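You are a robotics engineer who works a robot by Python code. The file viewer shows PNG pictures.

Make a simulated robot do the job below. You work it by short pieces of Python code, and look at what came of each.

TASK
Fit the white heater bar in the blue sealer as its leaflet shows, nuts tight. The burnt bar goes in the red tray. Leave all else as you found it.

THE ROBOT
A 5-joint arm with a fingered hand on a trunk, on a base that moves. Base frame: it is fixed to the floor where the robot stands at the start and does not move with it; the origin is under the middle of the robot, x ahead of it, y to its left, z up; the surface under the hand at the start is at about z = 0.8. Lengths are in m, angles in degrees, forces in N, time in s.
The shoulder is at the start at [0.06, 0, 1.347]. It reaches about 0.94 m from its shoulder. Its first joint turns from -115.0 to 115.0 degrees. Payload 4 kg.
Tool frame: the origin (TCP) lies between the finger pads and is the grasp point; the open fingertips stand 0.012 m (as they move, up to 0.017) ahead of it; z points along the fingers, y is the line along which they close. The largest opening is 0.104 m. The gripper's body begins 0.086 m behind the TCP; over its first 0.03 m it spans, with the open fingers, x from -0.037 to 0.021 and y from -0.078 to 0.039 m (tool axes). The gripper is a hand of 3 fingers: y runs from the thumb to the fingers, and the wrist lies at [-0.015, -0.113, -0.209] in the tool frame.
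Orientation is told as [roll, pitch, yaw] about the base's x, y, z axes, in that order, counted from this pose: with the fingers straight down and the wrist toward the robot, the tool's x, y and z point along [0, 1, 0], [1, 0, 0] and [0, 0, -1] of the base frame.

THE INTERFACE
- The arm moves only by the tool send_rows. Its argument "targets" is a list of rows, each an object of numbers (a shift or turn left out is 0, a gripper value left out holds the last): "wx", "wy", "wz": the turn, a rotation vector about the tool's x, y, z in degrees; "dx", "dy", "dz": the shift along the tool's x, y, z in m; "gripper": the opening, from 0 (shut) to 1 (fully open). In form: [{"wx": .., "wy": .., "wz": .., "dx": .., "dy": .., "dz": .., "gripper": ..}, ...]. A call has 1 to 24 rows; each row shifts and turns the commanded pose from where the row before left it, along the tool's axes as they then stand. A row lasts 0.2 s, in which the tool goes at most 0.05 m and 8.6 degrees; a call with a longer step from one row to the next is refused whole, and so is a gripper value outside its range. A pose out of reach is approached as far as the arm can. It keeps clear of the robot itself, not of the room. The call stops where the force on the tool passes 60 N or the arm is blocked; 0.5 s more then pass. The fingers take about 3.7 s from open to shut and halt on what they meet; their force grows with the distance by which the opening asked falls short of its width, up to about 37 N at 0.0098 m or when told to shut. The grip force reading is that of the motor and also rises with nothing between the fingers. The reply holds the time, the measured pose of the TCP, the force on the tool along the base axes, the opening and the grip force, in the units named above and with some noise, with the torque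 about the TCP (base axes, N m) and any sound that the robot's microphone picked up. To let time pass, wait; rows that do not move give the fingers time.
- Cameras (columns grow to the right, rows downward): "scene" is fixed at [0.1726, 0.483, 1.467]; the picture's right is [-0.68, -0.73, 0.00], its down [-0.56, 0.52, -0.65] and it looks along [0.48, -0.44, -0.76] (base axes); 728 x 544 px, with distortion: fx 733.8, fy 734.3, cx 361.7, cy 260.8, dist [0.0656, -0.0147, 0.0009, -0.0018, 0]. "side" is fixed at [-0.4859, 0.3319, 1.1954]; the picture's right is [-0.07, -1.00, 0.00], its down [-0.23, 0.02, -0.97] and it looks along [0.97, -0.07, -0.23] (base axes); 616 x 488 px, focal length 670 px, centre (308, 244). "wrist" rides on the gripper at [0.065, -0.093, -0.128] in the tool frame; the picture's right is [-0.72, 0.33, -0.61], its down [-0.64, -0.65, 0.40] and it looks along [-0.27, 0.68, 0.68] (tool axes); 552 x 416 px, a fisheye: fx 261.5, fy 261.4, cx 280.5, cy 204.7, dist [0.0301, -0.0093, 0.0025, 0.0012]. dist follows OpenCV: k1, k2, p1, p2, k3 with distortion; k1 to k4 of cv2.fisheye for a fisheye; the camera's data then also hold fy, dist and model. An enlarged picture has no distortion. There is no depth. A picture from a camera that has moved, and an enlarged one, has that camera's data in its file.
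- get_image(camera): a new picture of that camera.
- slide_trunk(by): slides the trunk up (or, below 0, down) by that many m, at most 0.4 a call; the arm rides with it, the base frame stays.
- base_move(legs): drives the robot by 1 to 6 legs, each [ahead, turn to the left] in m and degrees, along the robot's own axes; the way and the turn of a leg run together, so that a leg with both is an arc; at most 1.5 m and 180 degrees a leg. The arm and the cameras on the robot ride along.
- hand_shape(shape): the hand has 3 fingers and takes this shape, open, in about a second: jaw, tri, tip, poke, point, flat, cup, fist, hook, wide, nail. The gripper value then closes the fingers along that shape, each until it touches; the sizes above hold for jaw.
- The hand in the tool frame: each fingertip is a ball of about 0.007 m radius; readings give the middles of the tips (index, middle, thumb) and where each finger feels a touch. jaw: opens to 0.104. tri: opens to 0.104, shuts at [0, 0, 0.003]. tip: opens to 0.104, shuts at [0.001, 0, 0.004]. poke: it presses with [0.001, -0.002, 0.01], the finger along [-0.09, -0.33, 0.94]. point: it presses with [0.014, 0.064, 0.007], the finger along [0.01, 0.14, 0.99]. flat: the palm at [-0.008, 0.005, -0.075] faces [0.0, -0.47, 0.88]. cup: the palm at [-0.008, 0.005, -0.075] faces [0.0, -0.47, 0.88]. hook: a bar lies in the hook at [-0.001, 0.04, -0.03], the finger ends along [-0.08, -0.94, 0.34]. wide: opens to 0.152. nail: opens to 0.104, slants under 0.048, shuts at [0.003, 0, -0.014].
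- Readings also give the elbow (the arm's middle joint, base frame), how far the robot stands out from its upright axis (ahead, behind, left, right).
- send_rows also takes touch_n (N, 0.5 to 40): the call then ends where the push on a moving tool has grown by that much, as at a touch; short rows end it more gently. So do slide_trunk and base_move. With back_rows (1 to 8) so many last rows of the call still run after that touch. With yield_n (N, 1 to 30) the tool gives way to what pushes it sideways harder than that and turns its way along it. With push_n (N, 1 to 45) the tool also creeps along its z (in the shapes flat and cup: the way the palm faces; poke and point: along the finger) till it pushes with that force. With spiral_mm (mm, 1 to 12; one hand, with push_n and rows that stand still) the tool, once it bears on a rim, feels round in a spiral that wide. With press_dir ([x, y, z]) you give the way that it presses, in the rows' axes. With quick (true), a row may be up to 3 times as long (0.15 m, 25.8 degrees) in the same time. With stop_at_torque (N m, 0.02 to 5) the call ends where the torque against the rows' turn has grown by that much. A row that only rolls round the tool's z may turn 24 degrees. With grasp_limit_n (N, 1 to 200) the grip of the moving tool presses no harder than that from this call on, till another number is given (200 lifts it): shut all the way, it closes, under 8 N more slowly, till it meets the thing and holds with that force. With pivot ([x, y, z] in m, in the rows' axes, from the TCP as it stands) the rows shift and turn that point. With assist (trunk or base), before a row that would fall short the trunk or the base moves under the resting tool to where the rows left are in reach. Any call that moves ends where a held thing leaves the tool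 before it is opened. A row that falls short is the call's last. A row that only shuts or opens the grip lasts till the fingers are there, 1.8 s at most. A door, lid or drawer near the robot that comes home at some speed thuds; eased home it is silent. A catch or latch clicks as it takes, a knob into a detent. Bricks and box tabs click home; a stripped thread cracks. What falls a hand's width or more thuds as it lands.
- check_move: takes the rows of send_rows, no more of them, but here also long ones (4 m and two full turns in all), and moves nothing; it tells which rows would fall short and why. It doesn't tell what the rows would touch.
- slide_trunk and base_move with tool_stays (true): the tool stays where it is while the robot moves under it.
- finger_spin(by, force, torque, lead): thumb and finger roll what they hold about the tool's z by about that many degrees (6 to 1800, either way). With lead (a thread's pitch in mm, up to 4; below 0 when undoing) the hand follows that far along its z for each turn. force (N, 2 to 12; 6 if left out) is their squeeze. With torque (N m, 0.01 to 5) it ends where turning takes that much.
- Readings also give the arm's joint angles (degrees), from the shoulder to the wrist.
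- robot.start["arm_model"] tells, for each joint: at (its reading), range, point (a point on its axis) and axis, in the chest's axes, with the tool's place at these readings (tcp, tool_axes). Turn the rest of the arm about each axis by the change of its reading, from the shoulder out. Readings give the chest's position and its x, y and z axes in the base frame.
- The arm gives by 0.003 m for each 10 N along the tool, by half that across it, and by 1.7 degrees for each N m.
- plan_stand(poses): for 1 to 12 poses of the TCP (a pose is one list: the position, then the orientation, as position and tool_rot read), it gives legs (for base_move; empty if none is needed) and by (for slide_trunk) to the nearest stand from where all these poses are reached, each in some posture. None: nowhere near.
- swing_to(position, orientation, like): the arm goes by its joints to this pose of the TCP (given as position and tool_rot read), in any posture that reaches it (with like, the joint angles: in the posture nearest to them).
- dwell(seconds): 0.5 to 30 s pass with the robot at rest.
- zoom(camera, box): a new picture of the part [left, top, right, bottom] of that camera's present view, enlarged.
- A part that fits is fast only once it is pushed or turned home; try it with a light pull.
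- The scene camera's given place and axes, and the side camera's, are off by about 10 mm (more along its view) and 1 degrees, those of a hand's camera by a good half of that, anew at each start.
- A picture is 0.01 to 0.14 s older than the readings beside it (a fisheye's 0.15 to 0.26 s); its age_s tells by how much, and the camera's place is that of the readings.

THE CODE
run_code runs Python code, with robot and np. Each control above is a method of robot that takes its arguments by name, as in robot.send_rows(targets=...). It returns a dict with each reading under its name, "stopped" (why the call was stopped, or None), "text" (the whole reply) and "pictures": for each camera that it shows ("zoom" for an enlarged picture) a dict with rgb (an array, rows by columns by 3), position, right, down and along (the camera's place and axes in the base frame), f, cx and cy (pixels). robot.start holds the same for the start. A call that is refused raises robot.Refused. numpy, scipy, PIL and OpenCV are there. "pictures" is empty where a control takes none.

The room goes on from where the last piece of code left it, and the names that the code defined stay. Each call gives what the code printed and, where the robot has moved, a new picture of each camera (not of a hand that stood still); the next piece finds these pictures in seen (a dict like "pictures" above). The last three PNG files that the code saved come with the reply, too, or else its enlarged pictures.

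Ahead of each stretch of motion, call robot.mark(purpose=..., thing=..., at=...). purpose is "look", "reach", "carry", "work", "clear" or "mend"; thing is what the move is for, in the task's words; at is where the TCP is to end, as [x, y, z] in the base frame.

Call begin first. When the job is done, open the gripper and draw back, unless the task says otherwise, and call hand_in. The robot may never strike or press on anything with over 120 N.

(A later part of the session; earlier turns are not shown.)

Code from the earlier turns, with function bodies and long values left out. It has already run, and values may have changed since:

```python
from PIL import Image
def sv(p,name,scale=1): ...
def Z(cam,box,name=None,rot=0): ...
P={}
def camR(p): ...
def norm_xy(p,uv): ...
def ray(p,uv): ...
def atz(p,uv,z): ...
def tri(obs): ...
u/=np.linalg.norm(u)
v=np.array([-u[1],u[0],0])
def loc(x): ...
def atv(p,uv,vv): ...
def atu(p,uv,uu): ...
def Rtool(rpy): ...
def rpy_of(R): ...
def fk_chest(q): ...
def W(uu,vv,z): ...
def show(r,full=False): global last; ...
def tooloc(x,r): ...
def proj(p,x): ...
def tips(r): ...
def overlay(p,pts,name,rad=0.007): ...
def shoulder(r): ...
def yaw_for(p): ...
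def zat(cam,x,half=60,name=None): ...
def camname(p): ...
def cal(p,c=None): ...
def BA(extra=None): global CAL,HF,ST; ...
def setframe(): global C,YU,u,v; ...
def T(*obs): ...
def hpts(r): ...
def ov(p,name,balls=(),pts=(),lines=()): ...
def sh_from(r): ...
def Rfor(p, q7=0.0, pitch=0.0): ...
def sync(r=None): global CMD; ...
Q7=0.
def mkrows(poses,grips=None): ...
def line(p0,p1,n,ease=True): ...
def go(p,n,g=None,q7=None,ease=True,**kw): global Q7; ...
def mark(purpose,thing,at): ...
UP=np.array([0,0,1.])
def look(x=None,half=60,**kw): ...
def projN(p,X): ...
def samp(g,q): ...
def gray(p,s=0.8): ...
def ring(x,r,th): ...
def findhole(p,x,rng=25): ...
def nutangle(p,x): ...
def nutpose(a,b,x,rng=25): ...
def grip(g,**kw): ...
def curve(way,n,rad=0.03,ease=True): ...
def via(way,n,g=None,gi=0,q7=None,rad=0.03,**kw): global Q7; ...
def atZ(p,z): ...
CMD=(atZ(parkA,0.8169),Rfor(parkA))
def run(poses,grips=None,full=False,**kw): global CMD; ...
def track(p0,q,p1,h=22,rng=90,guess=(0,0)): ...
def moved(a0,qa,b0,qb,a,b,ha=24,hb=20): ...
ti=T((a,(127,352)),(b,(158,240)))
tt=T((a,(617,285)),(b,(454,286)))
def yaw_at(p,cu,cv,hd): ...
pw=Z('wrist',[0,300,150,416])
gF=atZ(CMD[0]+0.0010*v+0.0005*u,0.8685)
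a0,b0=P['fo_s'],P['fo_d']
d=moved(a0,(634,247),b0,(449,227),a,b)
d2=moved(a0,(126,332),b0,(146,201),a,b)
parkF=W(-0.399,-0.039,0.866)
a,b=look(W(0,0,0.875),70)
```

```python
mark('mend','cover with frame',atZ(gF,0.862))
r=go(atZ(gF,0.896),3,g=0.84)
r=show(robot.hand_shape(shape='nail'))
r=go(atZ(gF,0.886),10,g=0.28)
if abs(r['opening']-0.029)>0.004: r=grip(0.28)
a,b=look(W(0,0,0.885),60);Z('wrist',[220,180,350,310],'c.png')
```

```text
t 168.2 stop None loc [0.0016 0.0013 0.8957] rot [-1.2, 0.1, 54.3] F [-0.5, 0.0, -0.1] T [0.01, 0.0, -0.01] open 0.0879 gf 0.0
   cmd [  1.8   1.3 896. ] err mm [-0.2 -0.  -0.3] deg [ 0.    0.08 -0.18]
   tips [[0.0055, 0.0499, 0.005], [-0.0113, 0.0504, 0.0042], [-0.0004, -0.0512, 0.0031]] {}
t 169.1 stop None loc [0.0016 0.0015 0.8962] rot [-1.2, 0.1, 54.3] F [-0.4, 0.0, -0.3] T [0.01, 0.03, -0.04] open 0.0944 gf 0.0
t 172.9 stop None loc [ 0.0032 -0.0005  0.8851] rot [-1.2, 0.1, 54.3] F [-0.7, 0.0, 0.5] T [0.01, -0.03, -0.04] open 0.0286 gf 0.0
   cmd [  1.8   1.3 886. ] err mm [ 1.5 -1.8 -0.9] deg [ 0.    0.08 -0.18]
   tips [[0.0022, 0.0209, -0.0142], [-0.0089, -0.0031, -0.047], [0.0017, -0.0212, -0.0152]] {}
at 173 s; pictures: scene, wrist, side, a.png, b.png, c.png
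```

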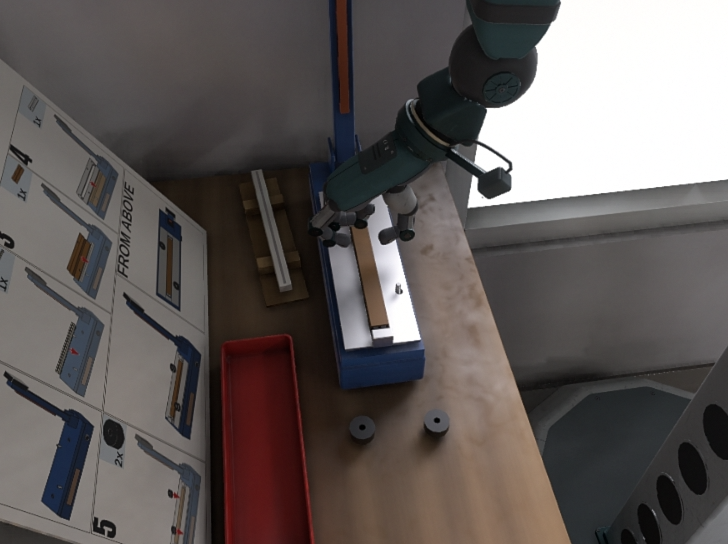

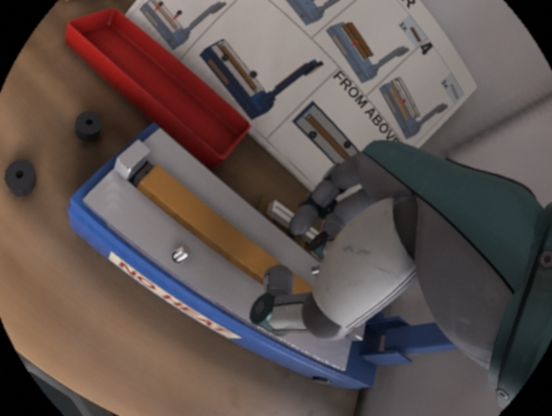

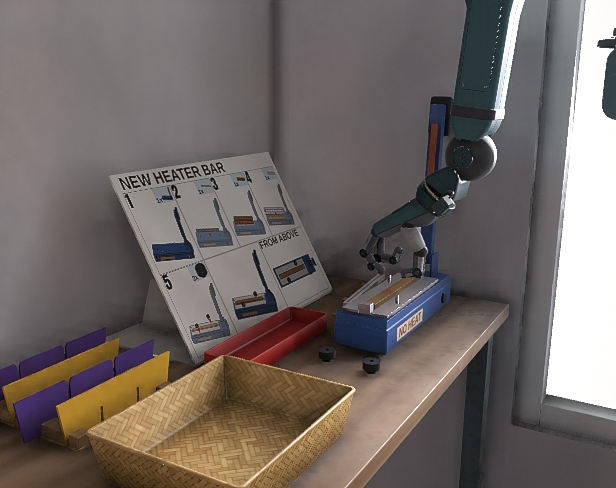

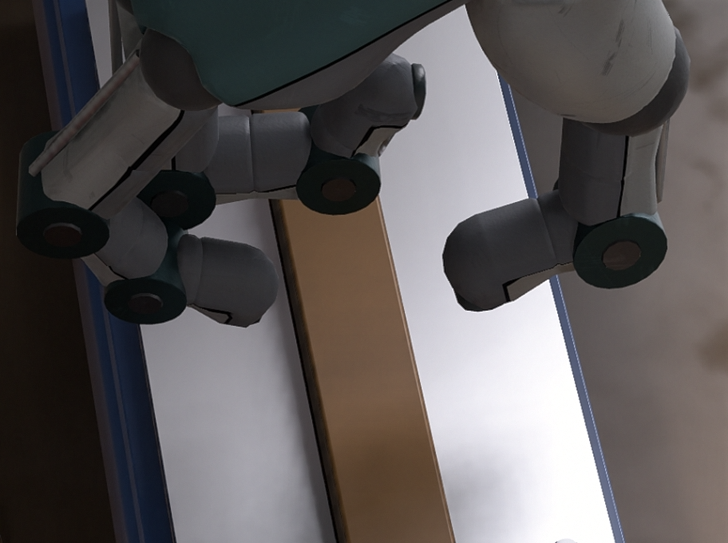

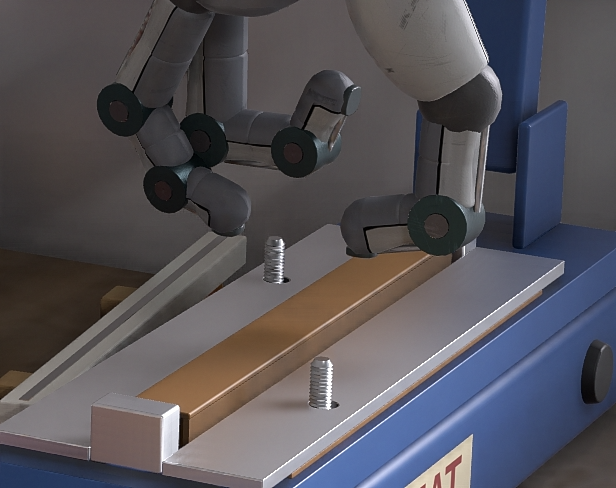

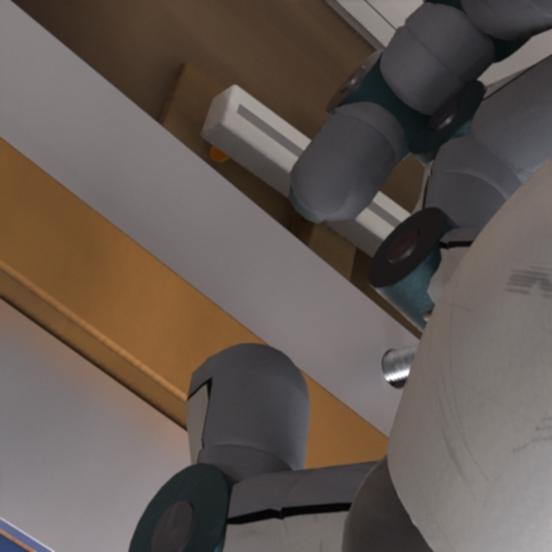

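```python
ti=T((a,(235,281)),(b,(224,210)));tt=T((a,(486,260)),(b,(367,224)));mid=(ti[0]+tt[0])/2;print(ti,tt,mid)
print('frame nR',loc(atz(cal(b),(265,477),0.8638)),'fR',loc(atz(cal(b),(565,261),0.8638)))
print('ridge edges',loc(atz(cal(a),(415,370),0.8709)),loc(atz(cal(a),(313,370),0.8709)))
a0,b0=a,b
gS=atZ(CMD[0]+(0.0003-mid[0])*u+(-0.0009-mid[1])*v,0.8545)
r=go(gS,9,touch_n=2.5,ease=False)
a,b=look(W(0,0,0.885),60)
d=moved(a0,(621,255),b0,(436,226),a,b);d2=moved(a0,(146,304),b0,(163,190),a,b)
```

```text
(array([-0.0003,  0.0221,  0.8982]), [0.0005, 0.0005]) (array([-0.0043, -0.0213,  0.9013]), [0.0001, 0.0001]) [-0.0023  0.0004  0.8997]
frame nR [-0.1092 -0.0377  0.8638] fR [ 0.1123 -0.0389  0.8638]
ridge edges [-0.001  -0.0098  0.8709] [0.0017 0.0081 0.8709]
t 175.4 stop stopped in row 9: the force on the tool changed by as much as was asked; the commanded pose now lies on the row's line, as far along as the tool got loc [ 0.0036 -0.0007  0.8575] rot [-1.2, 0.1, 54.2] F [0.3, -0.5, 1.3] T [0.02, -0.01, 0.0] open 0.0287 gf 0.0
   cmd [  4.1   0.1 857.5] err mm [-0.5 -0.8 -0. ] deg [ 0.    0.08 -0.01]
   tips [[0.0024, 0.022, -0.0139], [-0.0089, -0.0031, -0.047], [0.0017, -0.0212, -0.0152]] {'touch': [[0.0062, 0.0185, -0.0081], None, None]}
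moved mm [13.12  7.3   1.75] 0.31 0.44 [0.0045, 0.0045]
moved mm [-15.02  -5.96   6.02] 0.83 0.71 [0.012, 0.012]
at 175 s; pictures: scene, wrist, side, a.png, b.png
```

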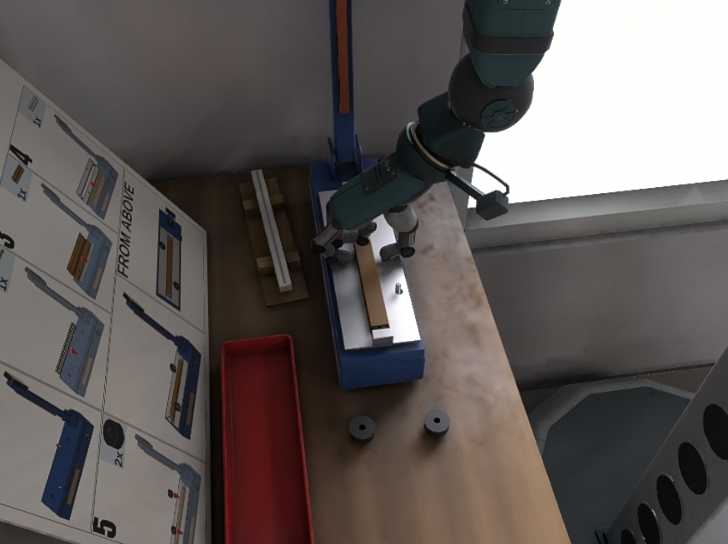

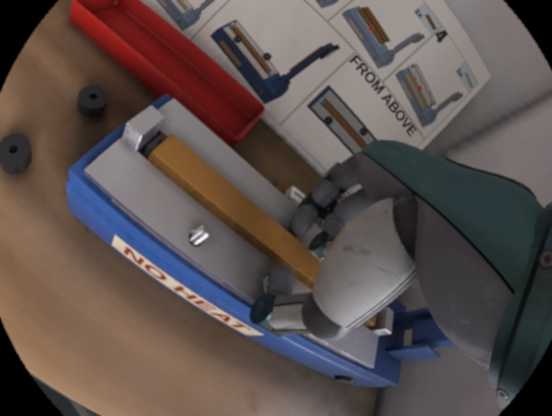

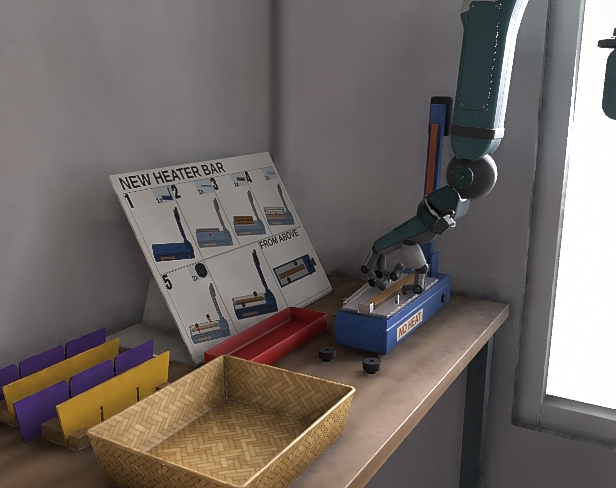

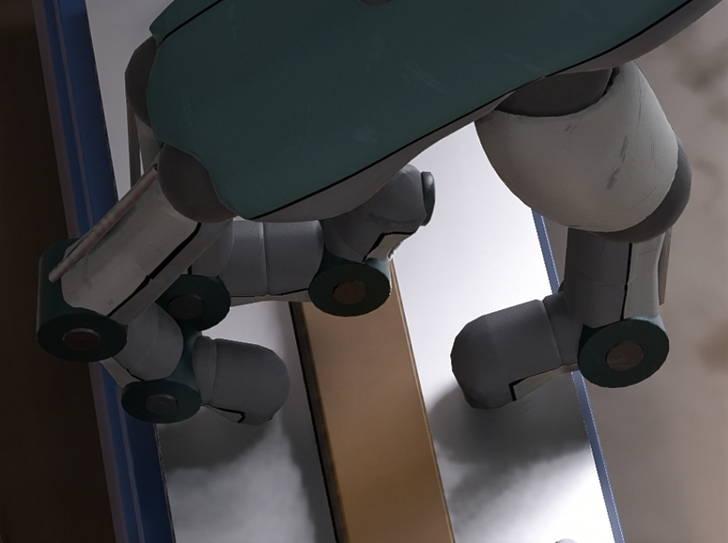

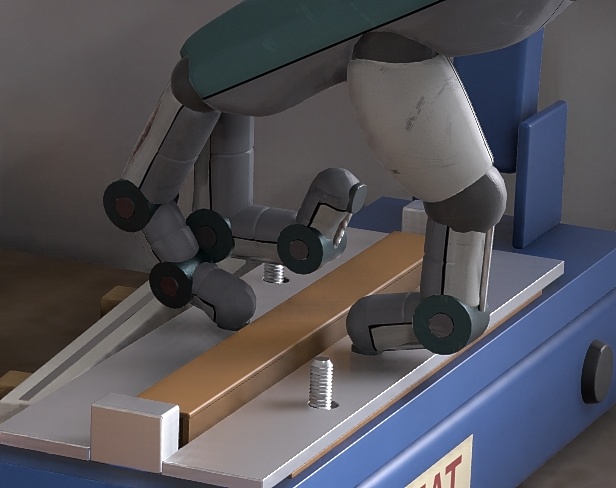

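```python
def moved(a0,qa,b0,qb,a,b,ha=24,hb=20,dX=None):
    X0,_=tri([(cal(a0),qa),(cal(b0),qb)]);dX=np.zeros(3) if dX is None else dX
    ga=proj(cal(a),X0+dX)-np.array(qa);gb=proj(cal(b),X0+dX)-np.array(qb)
    ta,ma=track(a0,qa,a,ha,45,ga);tb,mb=track(b0,qb,b,hb,35,gb);X1,e=T((a,ta),(b,tb));print('moved mm',np.round(1000*(X1-loc(X0)),2),round(ma,2),round(mb,2),e,'now',np.round(X1*1000,1));return X1-loc(X0)
d=moved(a0,(621,255),b0,(436,226),a,b,dX=-0.028*UP);d2=moved(a0,(146,304),b0,(163,190),a,b,dX=-0.028*UP)
print(T((a,(248,381)),(b,(230,304))),T((a,(494,360)),(b,(373,320))))
Image.fromarray(b['rgb'][220:400,130:500]).resize((1110,540),Image.LANCZOS).save('a.png');Z('wrist',[230,190,340,320],'b.png')
```

```text
moved mm [  1.63  -2.11 -27.86] 0.83 0.83 [0.0001, 0.0001] now [ -9.1 -45.5 877.7]
moved mm [  1.73  -1.73 -27.95] 0.84 0.93 [0.0, 0.0] now [ -5.7  36.3 875.2]
(array([0.0008, 0.02  , 0.8708]), [0.0003, 0.0003]) (array([-0.0033, -0.0237,  0.874 ]), [0.0002, 0.0002])
at 175 s; pictures: a.png, b.png
```

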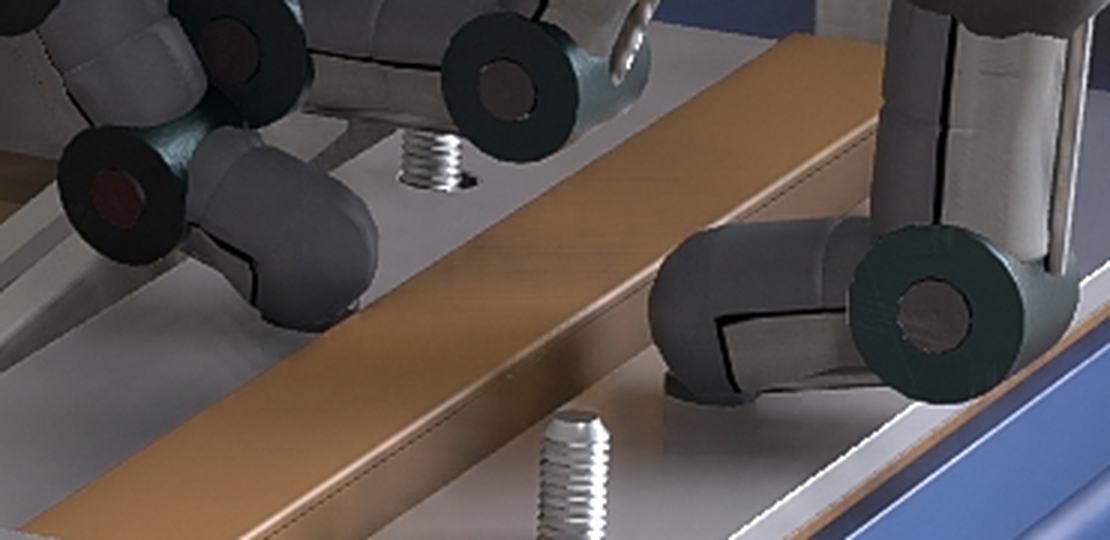

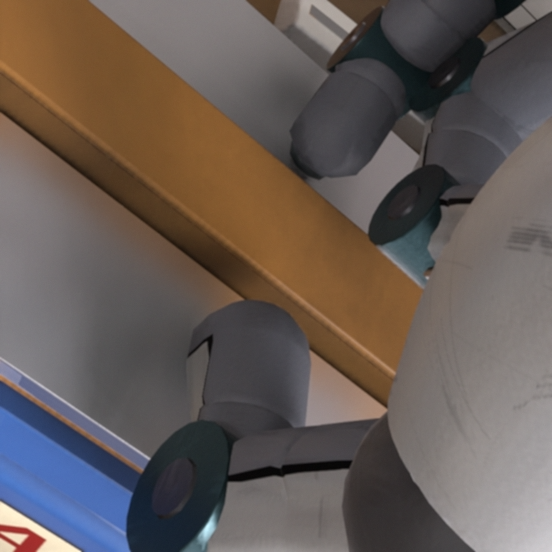

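```python
P['ng_s']=a;P['ng_d']=b
p=CMD[0]+0.0008*v+0.0005*u;cm=(p,Rfor(p,Q7))
r=run([cm,cm,cm,cm],[None,None,None,0.0],push_n=3.5,grasp_limit_n=8,full=True)
a,b=look(W(0,0,0.885),60);Z('wrist',[230,190,340,320],'c.png')
```

```text
time_s: 177.5
position: [0.5653, 0.1158, 0.8586]
tool_rot: [-1.2, 0.0, 54.2]
contact_force: [2.3, 0.0, 3.7]
mean force: [0.67, 0.58, 2.66]
torque: [0.04, -0.01, 0.0]
opening: 0.0149
grasp_force: 7.9
shape: nail
fingertips: [[0.0031, 0.0139, -0.0146], [-0.0086, -0.0035, -0.0528], [0.0029, -0.0151, -0.015]]
touch: [[0.0005, 0.0099, -0.0092], -, [0.0018, -0.0099, -0.0124]]
joint angles: [-85.7, 71.9, 0.0, 104.0, 0.0, -32.9, -2.2]
elbow: [0.466, -0.0338, 1.4145]
joints allow a turn about the tool's z of: [0.0, 0.0]
trunk travel left (down, up): [-0.86, 0.13]
robot x, y, heading: [0.2155, -0.2653, -33.4]
stands out: [0.286, 0.286, 0.568, 0.326]
chest position: [0.2145, -0.2656, 1.3479]
chest axes: [[0.8365, -0.548, -0.0001], [0.548, 0.8365, -0.0001], [0.0002, 0.0, 1.0]]
   cmd [  5.3   1.3 858.6] err mm [0. 0. 0.] deg [-0.  0. -0.]
at 178 s; pictures: scene, wrist, side, a.png, b.png, c.png
```

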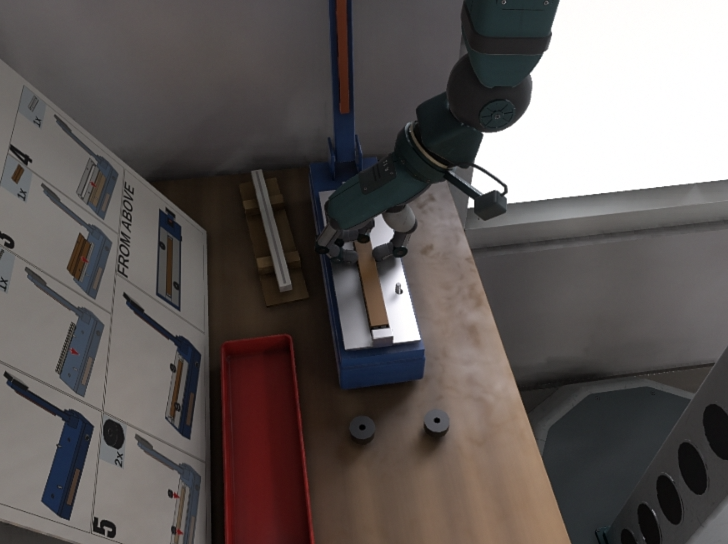

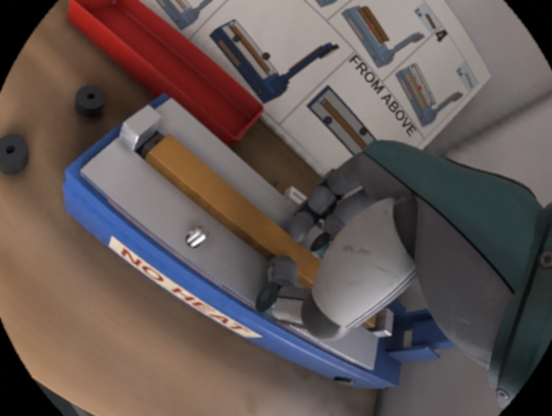

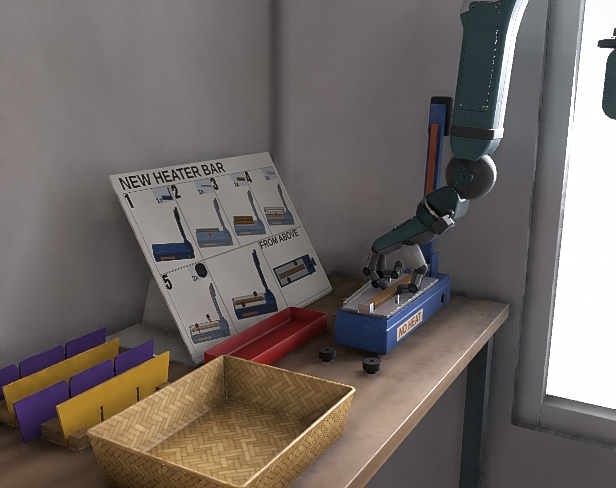

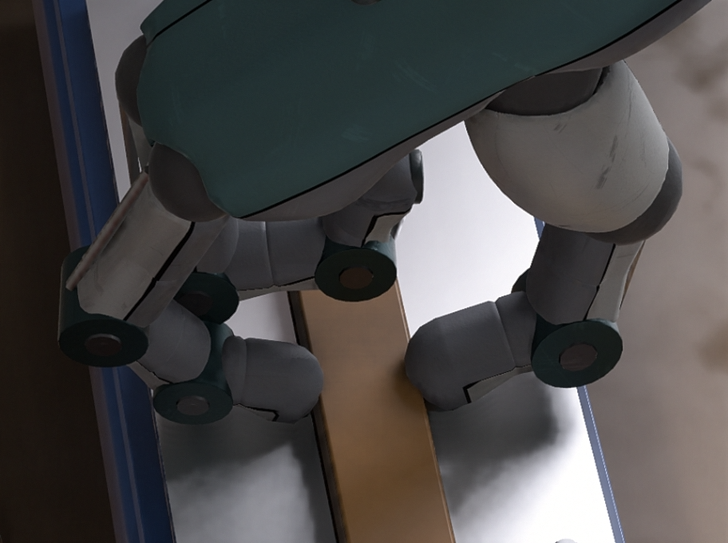

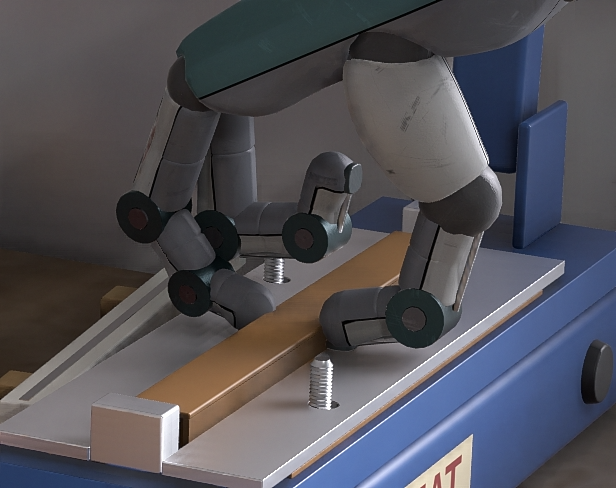

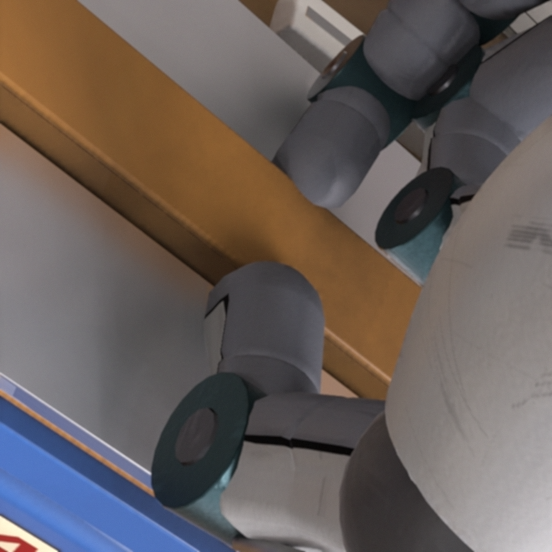

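```python
CMD=(atZ(cm[0],0.8575),cm[1]);gS=CMD[0].copy();P['nc_s']=a;P['nc_d']=b
parkS=W(0.001,-0.102,0.80)
mark('carry','cover with frame',parkS)
r=go(gS+0.009*UP+0.0005*v,3,ease=False,touch_n=10)
a,b=look(W(0,0,0.885),60);Z('wrist',[230,190,340,320],'c.png')
```

```text
t 178.5 stop None loc [0.0044 0.002  0.8641] rot [-1.2, 0.1, 54.2] F [-0.2, 0.1, -1.8] T [-0.02, 0.02, -0.01] open 0.0129 gf 8.4
   cmd [  4.6   1.4 866.5] err mm [-0.2  0.6 -2.4] deg [0.   0.08 0.04]
   tips [[0.0037, 0.0145, -0.0132], [-0.0087, -0.0034, -0.0588], [0.0029, -0.0151, -0.015]] {'touch': [[-0.0001, 0.0087, -0.0074], None, [-0.0002, -0.0092, -0.0091]]}
at 178 s; pictures: scene, wrist, side, a.png, b.png, c.png
```

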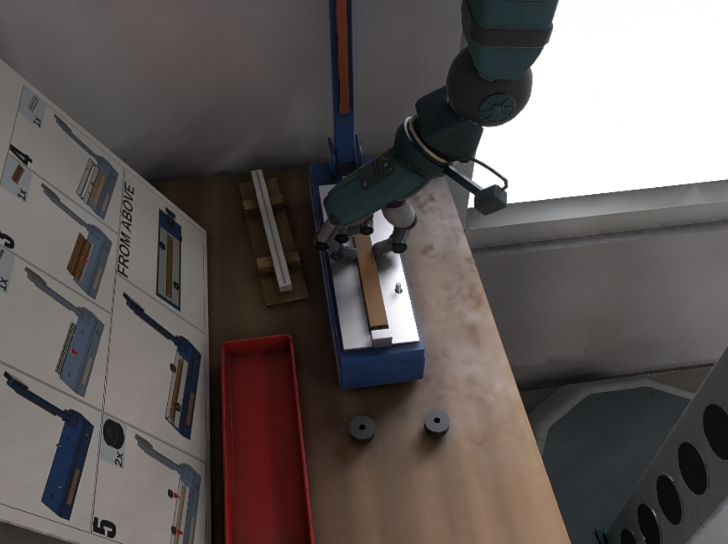

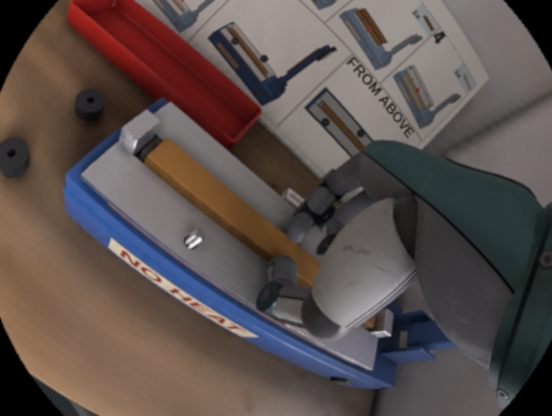

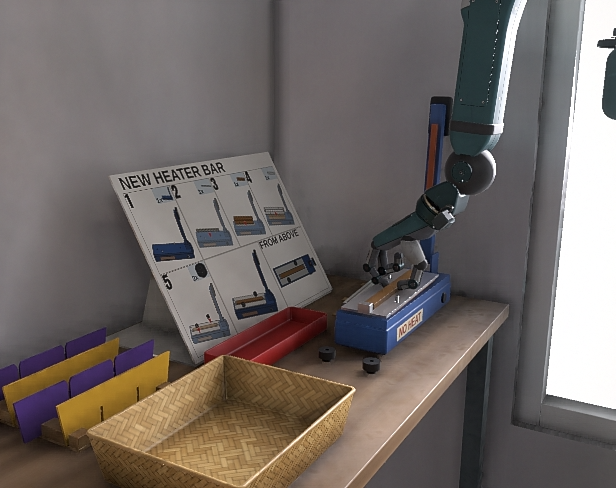

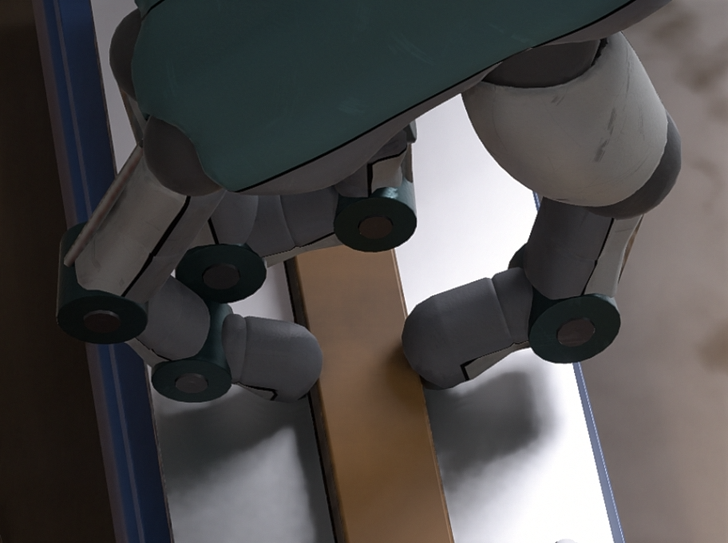

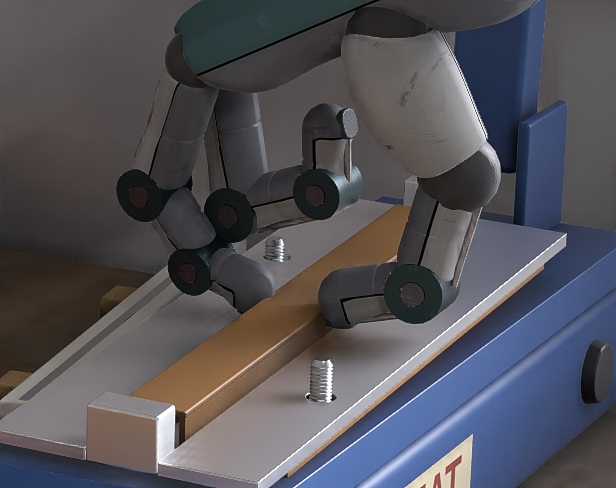

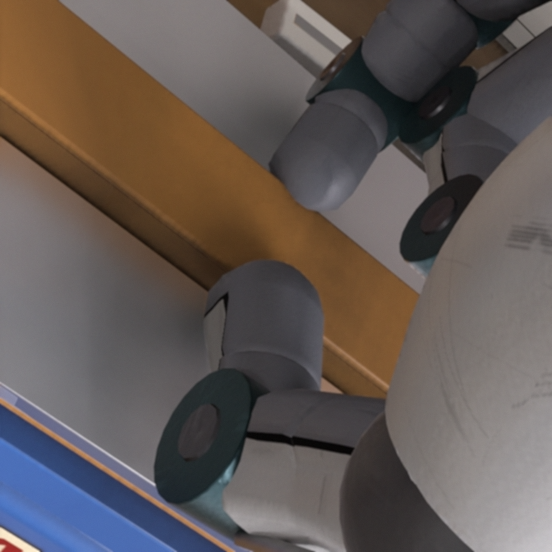

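```python
P['l1s']=a;P['l1d']=b
sn=Z('scene',[320,270,440,360],'a.png');sf=Z('scene',[300,160,420,250],'b.png');dd=Z('side',[336,255,440,337],'c.png')
d=moved(P['nc_s'],(578,358),P['nc_d'],(413,319),a,b,dX=0.006*UP);d2=moved(P['nc_s'],(193,405),P['nc_d'],(187,296),a,b,dX=0.006*UP)
print(T((a,(282,361)),(b,(250,287))),T((a,(444,343)),(b,(344,297))))
```

```text
moved mm [-0.19  0.77  6.74] 0.95 0.78 [0.0001, 0.0001] now [ -9.1 -36.7 884.8]
moved mm [-0.26  0.1   6.26] 0.72 0.84 [0.0002, 0.0002] now [ -5.5  30.7 879.3]
(array([-0.0006,  0.0139,  0.8769]), [0.0, 0.0]) (array([-0.0025, -0.0147,  0.879 ]), [0.0001, 0.0001])
at 178 s; pictures: a.png, b.png, c.png
```

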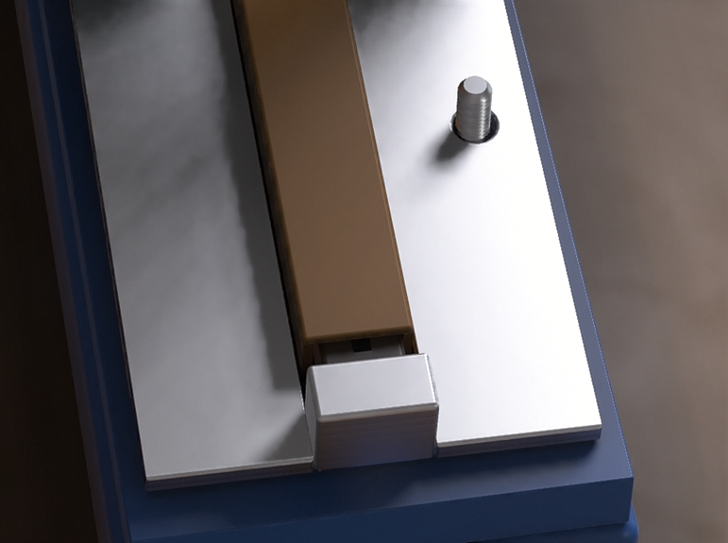

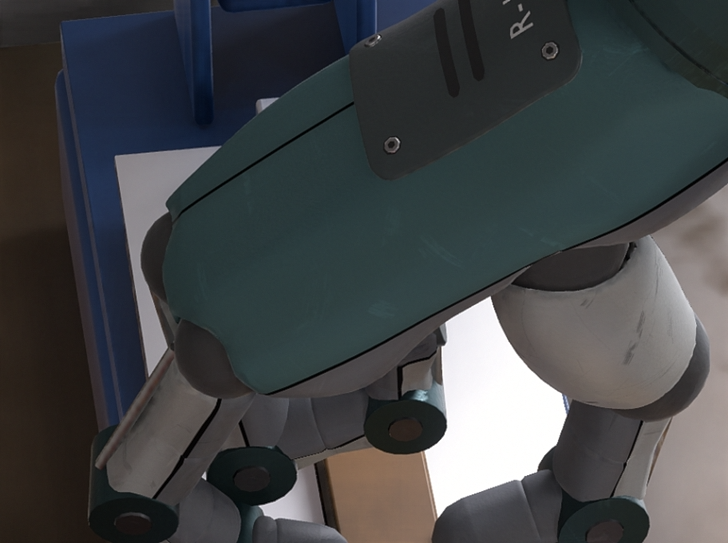

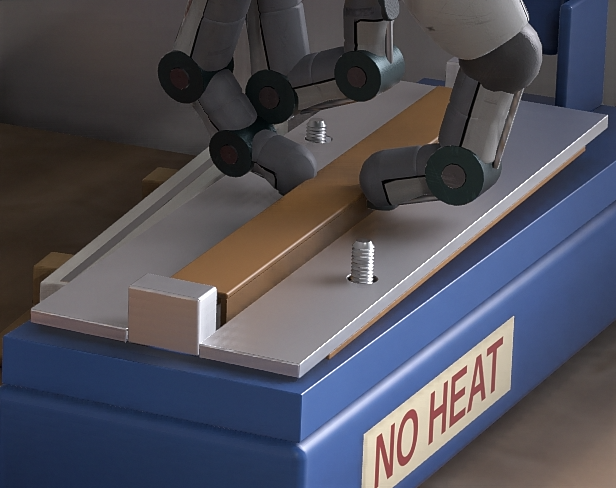

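```python
r=go(CMD[0]+0.006*UP,3,g=0.0,grasp_limit_n=13,ease=True,touch_n=10)
a=Z('scene',[300,170,450,360],'a.png');b=Z('side',[336,255,440,337],'b.png');Z('wrist',[230,190,340,320],'c.png')
```

```text
t 179.6 stop None loc [0.0041 0.0014 0.8682] rot [-1.2, 0.2, 54.2] F [-0.2, 0.5, -1.9] T [-0.03, 0.02, 0.0] open 0.0128 gf 13.2
   cmd [  4.6   1.4 872.5] err mm [-0.5  0.  -4.3] deg [0.   0.18 0.04]
   tips [[0.0037, 0.0145, -0.0132], [-0.0087, -0.0034, -0.0588], [0.0018, -0.0148, -0.0143]] {'touch': [[-0.0008, 0.0084, -0.0082], None, [-0.0007, -0.0101, -0.0083]]}
at 180 s; pictures: scene, wrist, side, a.png, b.png, c.png
```

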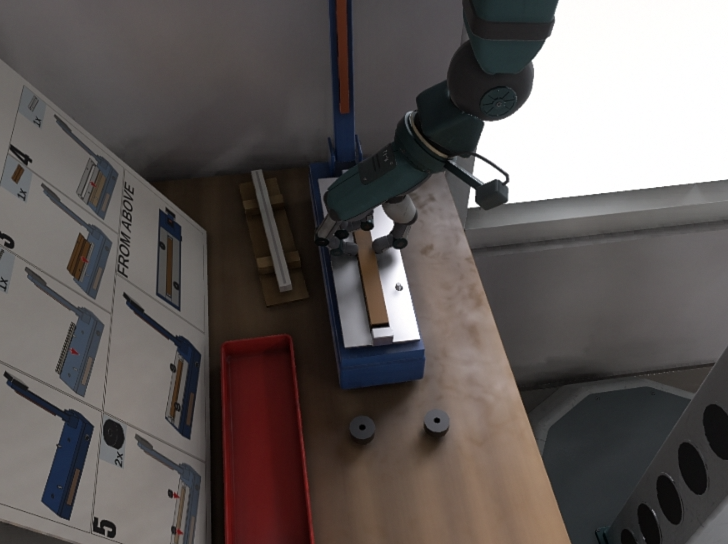

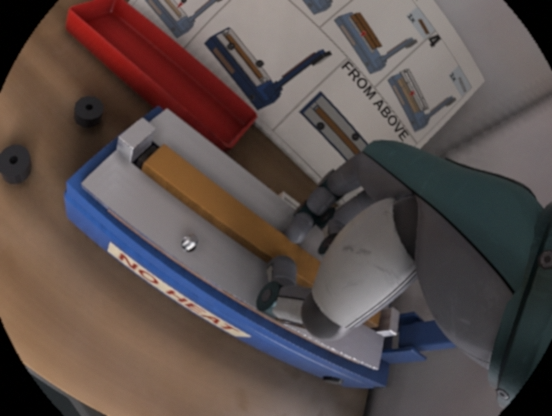

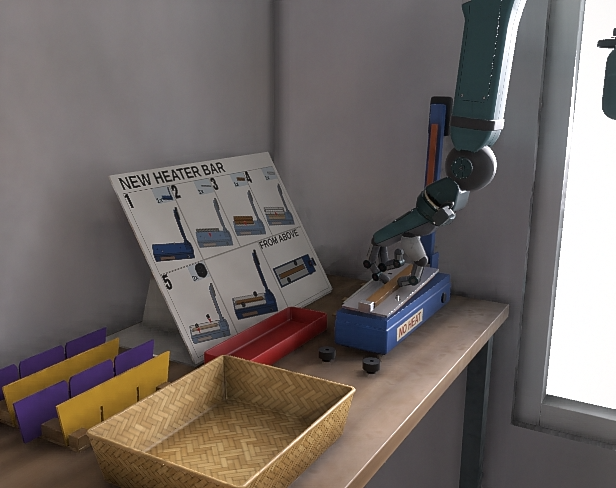

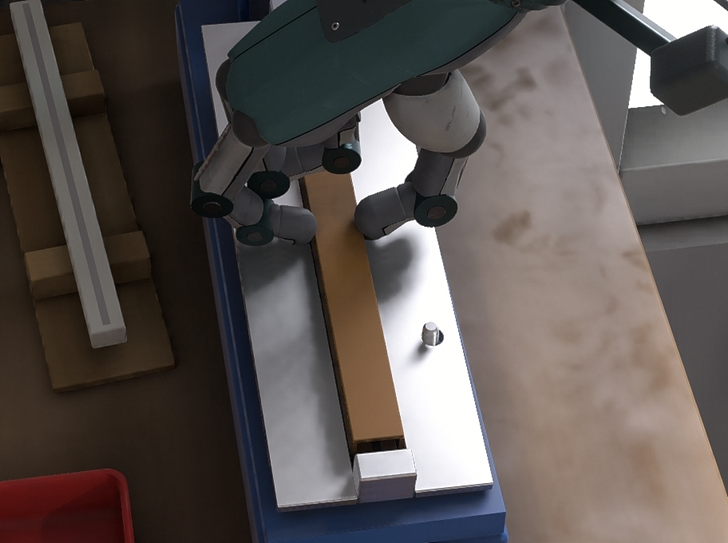

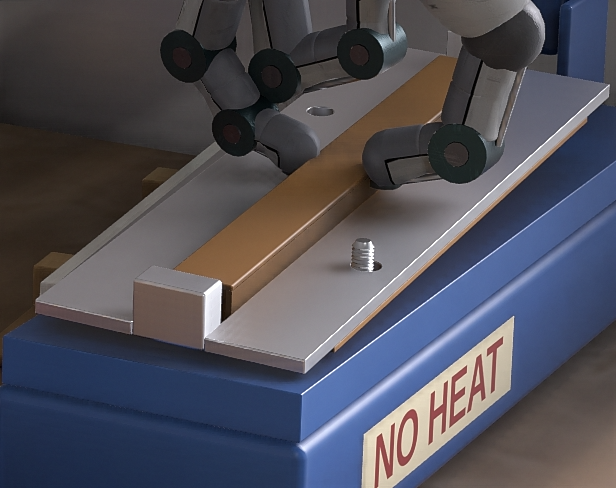

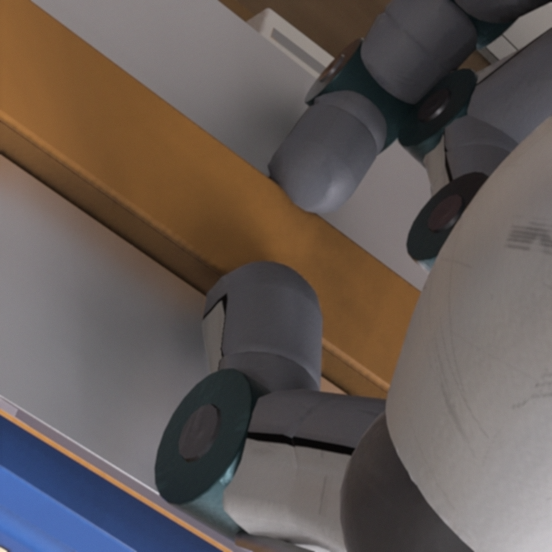

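```python
P['l2s']=a;P['l2d']=b
print('nR',T((a,(493,483)),(b,(304,359))),'nL',T((a,(279,507)),(b,(36,300))),'fL',T((a,(202,25)),(b,(411,48))))
r=go(CMD[0]+0.006*UP+0.0008*v,3,ease=True,touch_n=10)
a=Z('scene',[300,170,450,360],'a.png');b=Z('side',[336,255,440,337],'b.png');Z('wrist',[230,190,340,320],'c.png')
```

```text
nR (array([-0.1122, -0.0383,  0.8647]), [0.0, 0.0]) nL (array([-0.1126,  0.0363,  0.8673]), [0.0, 0.0]) fL (array([0.1242, 0.0323, 0.8778]), [0.0043, 0.0043])
t 180.5 stop None loc [0.0054 0.0022 0.875 ] rot [-1.2, 0.1, 54.2] F [-0.6, -0.7, -2.4] T [0.04, -0.01, -0.04] open 0.0128 gf 12.5
   cmd [  4.6   2.2 878.5] err mm [ 0.8 -0.  -3.5] deg [0.   0.08 0.03]
   tips [[0.0032, 0.0131, -0.0131], [-0.0087, -0.0034, -0.0588], [0.0033, -0.0154, -0.0152]] {'touch': [[-0.0014, 0.0077, -0.0085], None, [-0.0003, -0.009, -0.0084]]}
at 180 s; pictures: scene, wrist, side, a.png, b.png, c.png
```

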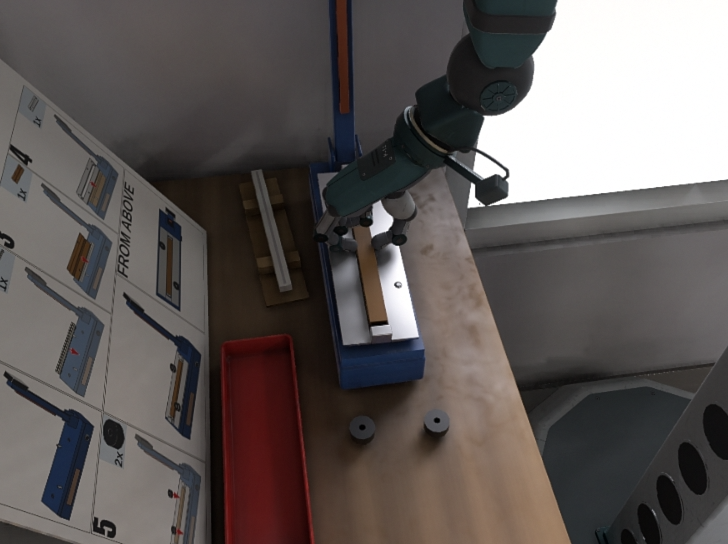

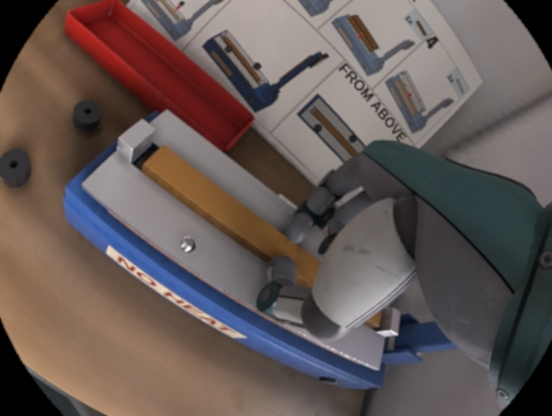

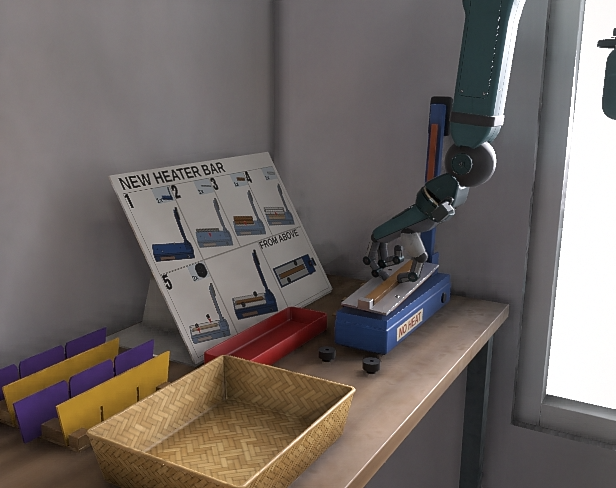

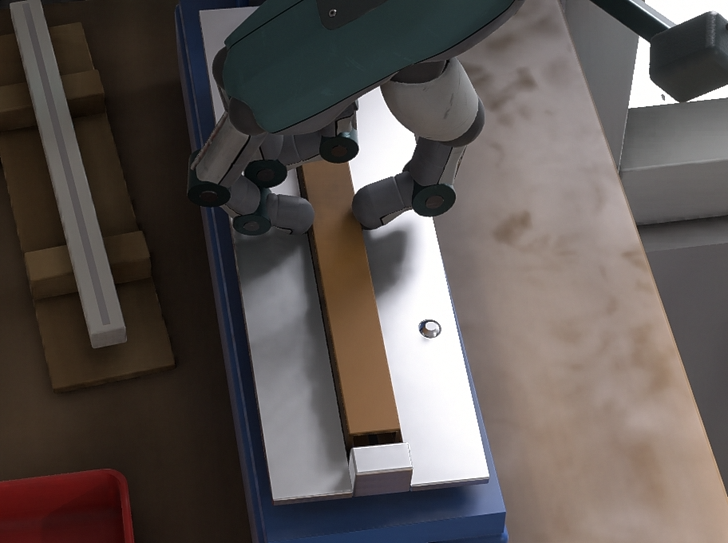

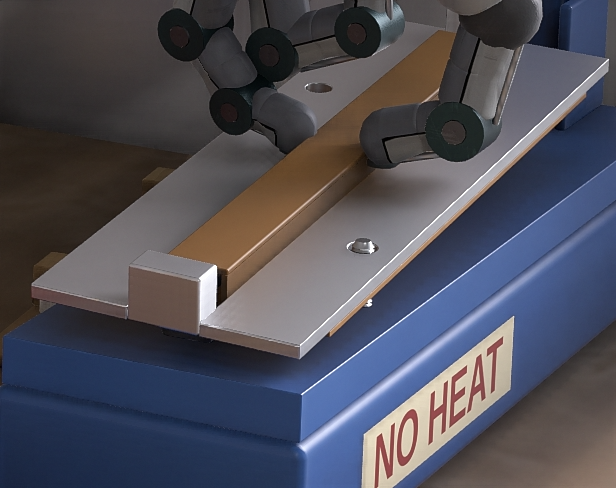

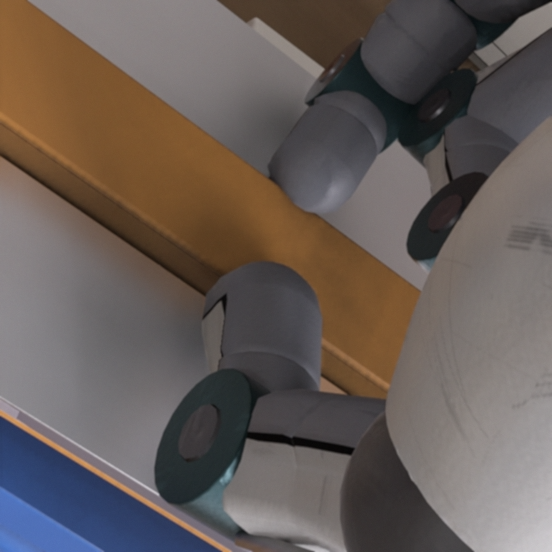

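```python
parkS=W(0.0046,-0.110,0.8065)
mark('carry','cover with frame',parkS)
r=via([atZ(CMD[0],0.908),atZ(parkS,0.908),atZ(parkS,0.830)],16,rad=[0.012,0.02])
a=Z('scene',[370,190,520,380],'a.png');b=Z('side',[370,275,490,375],'b.png');Z('wrist',[230,190,340,320],'c.png')
print('knuckle',T(('ng_s',(82,339)),('ng_d',(125,208))))
```

```text
t 183.9 stop None loc [ 0.0051 -0.1111  0.8284] rot [-1.4, 0.0, 53.2] F [0.1, -1.0, -1.6] T [0.0, 0.02, 0.01] open 0.0126 gf 12.7
   cmd [   4.6 -110.   830. ] err mm [ 0.5 -1.1 -1.6] deg [-0.2  -0.02  0.03]
   tips [[0.0032, 0.0131, -0.0131], [-0.0087, -0.0034, -0.0588], [0.003, -0.0157, -0.0149]] {'touch': [[-0.0011, 0.0078, -0.0082], None, [-0.0016, -0.0103, -0.0064]]}
knuckle (array([-0.0077,  0.0493,  0.8964]), [0.0001, 0.0001])
at 184 s; pictures: scene, wrist, side, a.png, b.png, c.png
```

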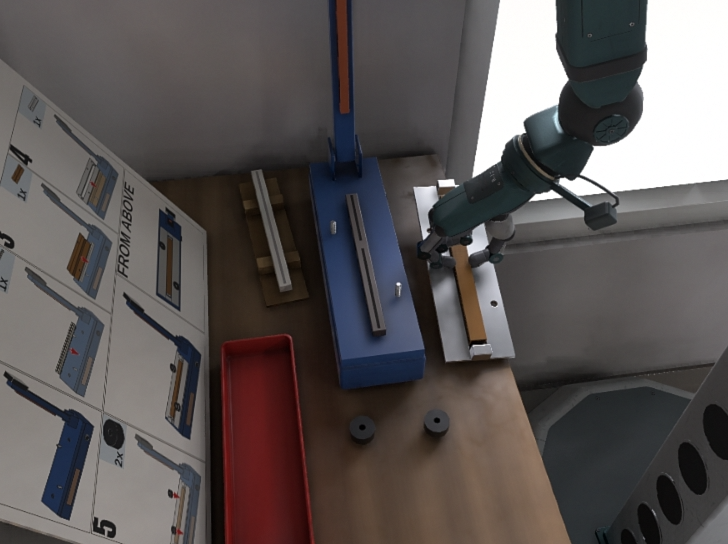

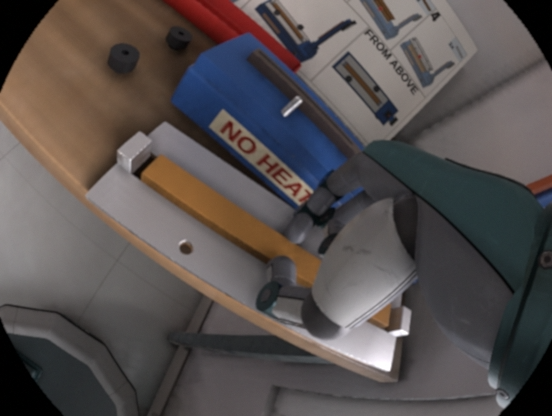

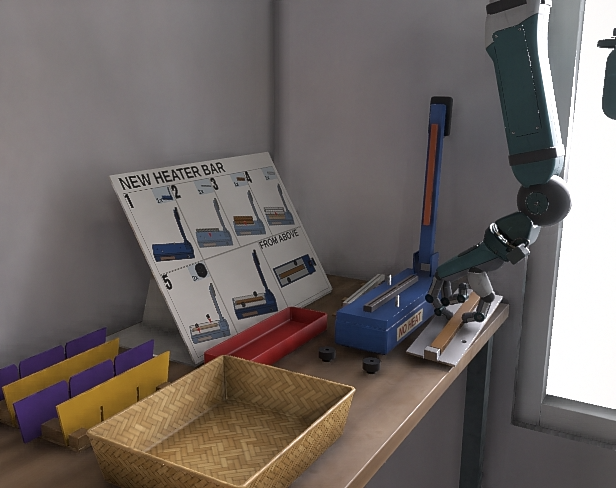

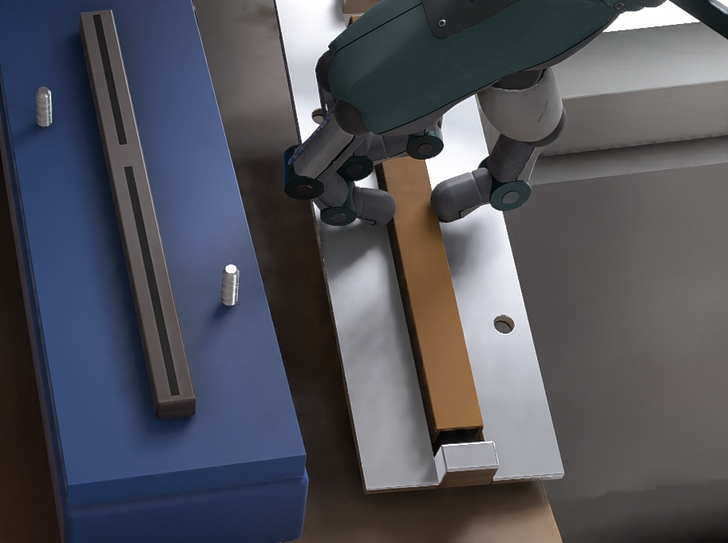

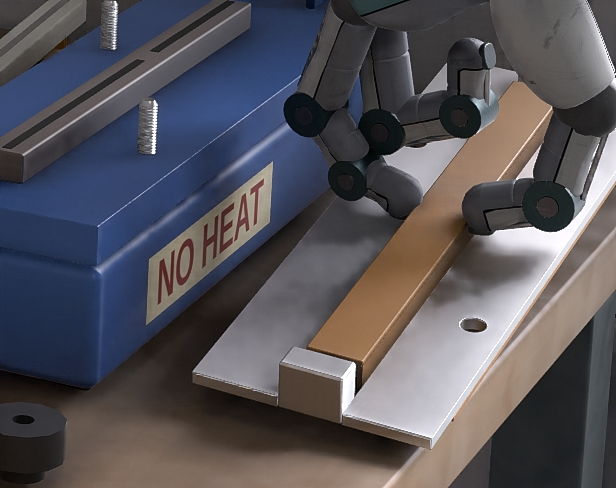

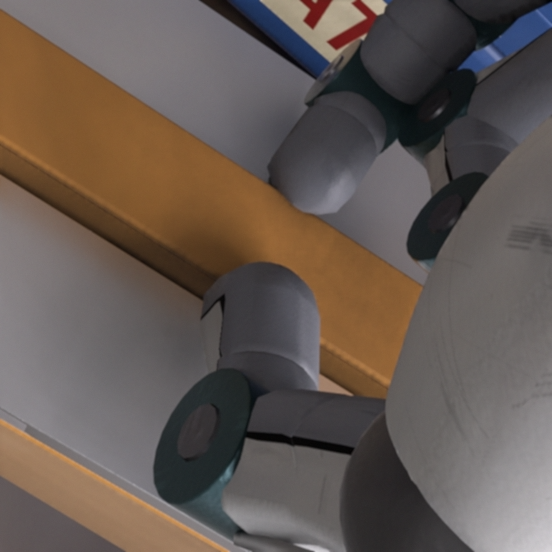

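```python
print('nR',T((a,(563,472)),(b,(431,438))),'nL',T((a,(365,490)),(b,(193,372))))
r=go(atZ(parkS+0.0006*u+0.001*v,0.800),8,ease=False,touch_n=4.5)
a=Z('scene',[380,195,530,385],'a.png');b=Z('side',[390,285,510,380],'b.png');Z('wrist',[230,190,340,320],'c.png')
```

```text
nR (array([-0.1104, -0.144 ,  0.8095]), [0.0001, 0.0001]) nL (array([-0.1092, -0.0691,  0.8135]), [0.0003, 0.0003])
t 186.2 stop stopped in row 8: the force on the tool changed by as much as was asked; the commanded pose now lies on the row's line, as far along as the tool got loc [ 0.0053 -0.1088  0.803 ] rot [-1.2, 0.2, 53.1] F [0.4, 0.7, -0.7] T [-0.02, 0.04, -0.02] open 0.0119 gf 12.8
   cmd [   5.1 -109.1  803. ] err mm [0.2 0.3 0. ] deg [ 0.    0.18 -0.01]
   tips [[0.0032, 0.0131, -0.0131], [-0.0087, -0.0034, -0.0588], [0.0021, -0.0153, -0.0147]] {'touch': [[-0.001, 0.0077, -0.0078], None, [-0.0005, -0.0098, -0.0081]]}
at 186 s; pictures: scene, wrist, side, a.png, b.png, c.png
```

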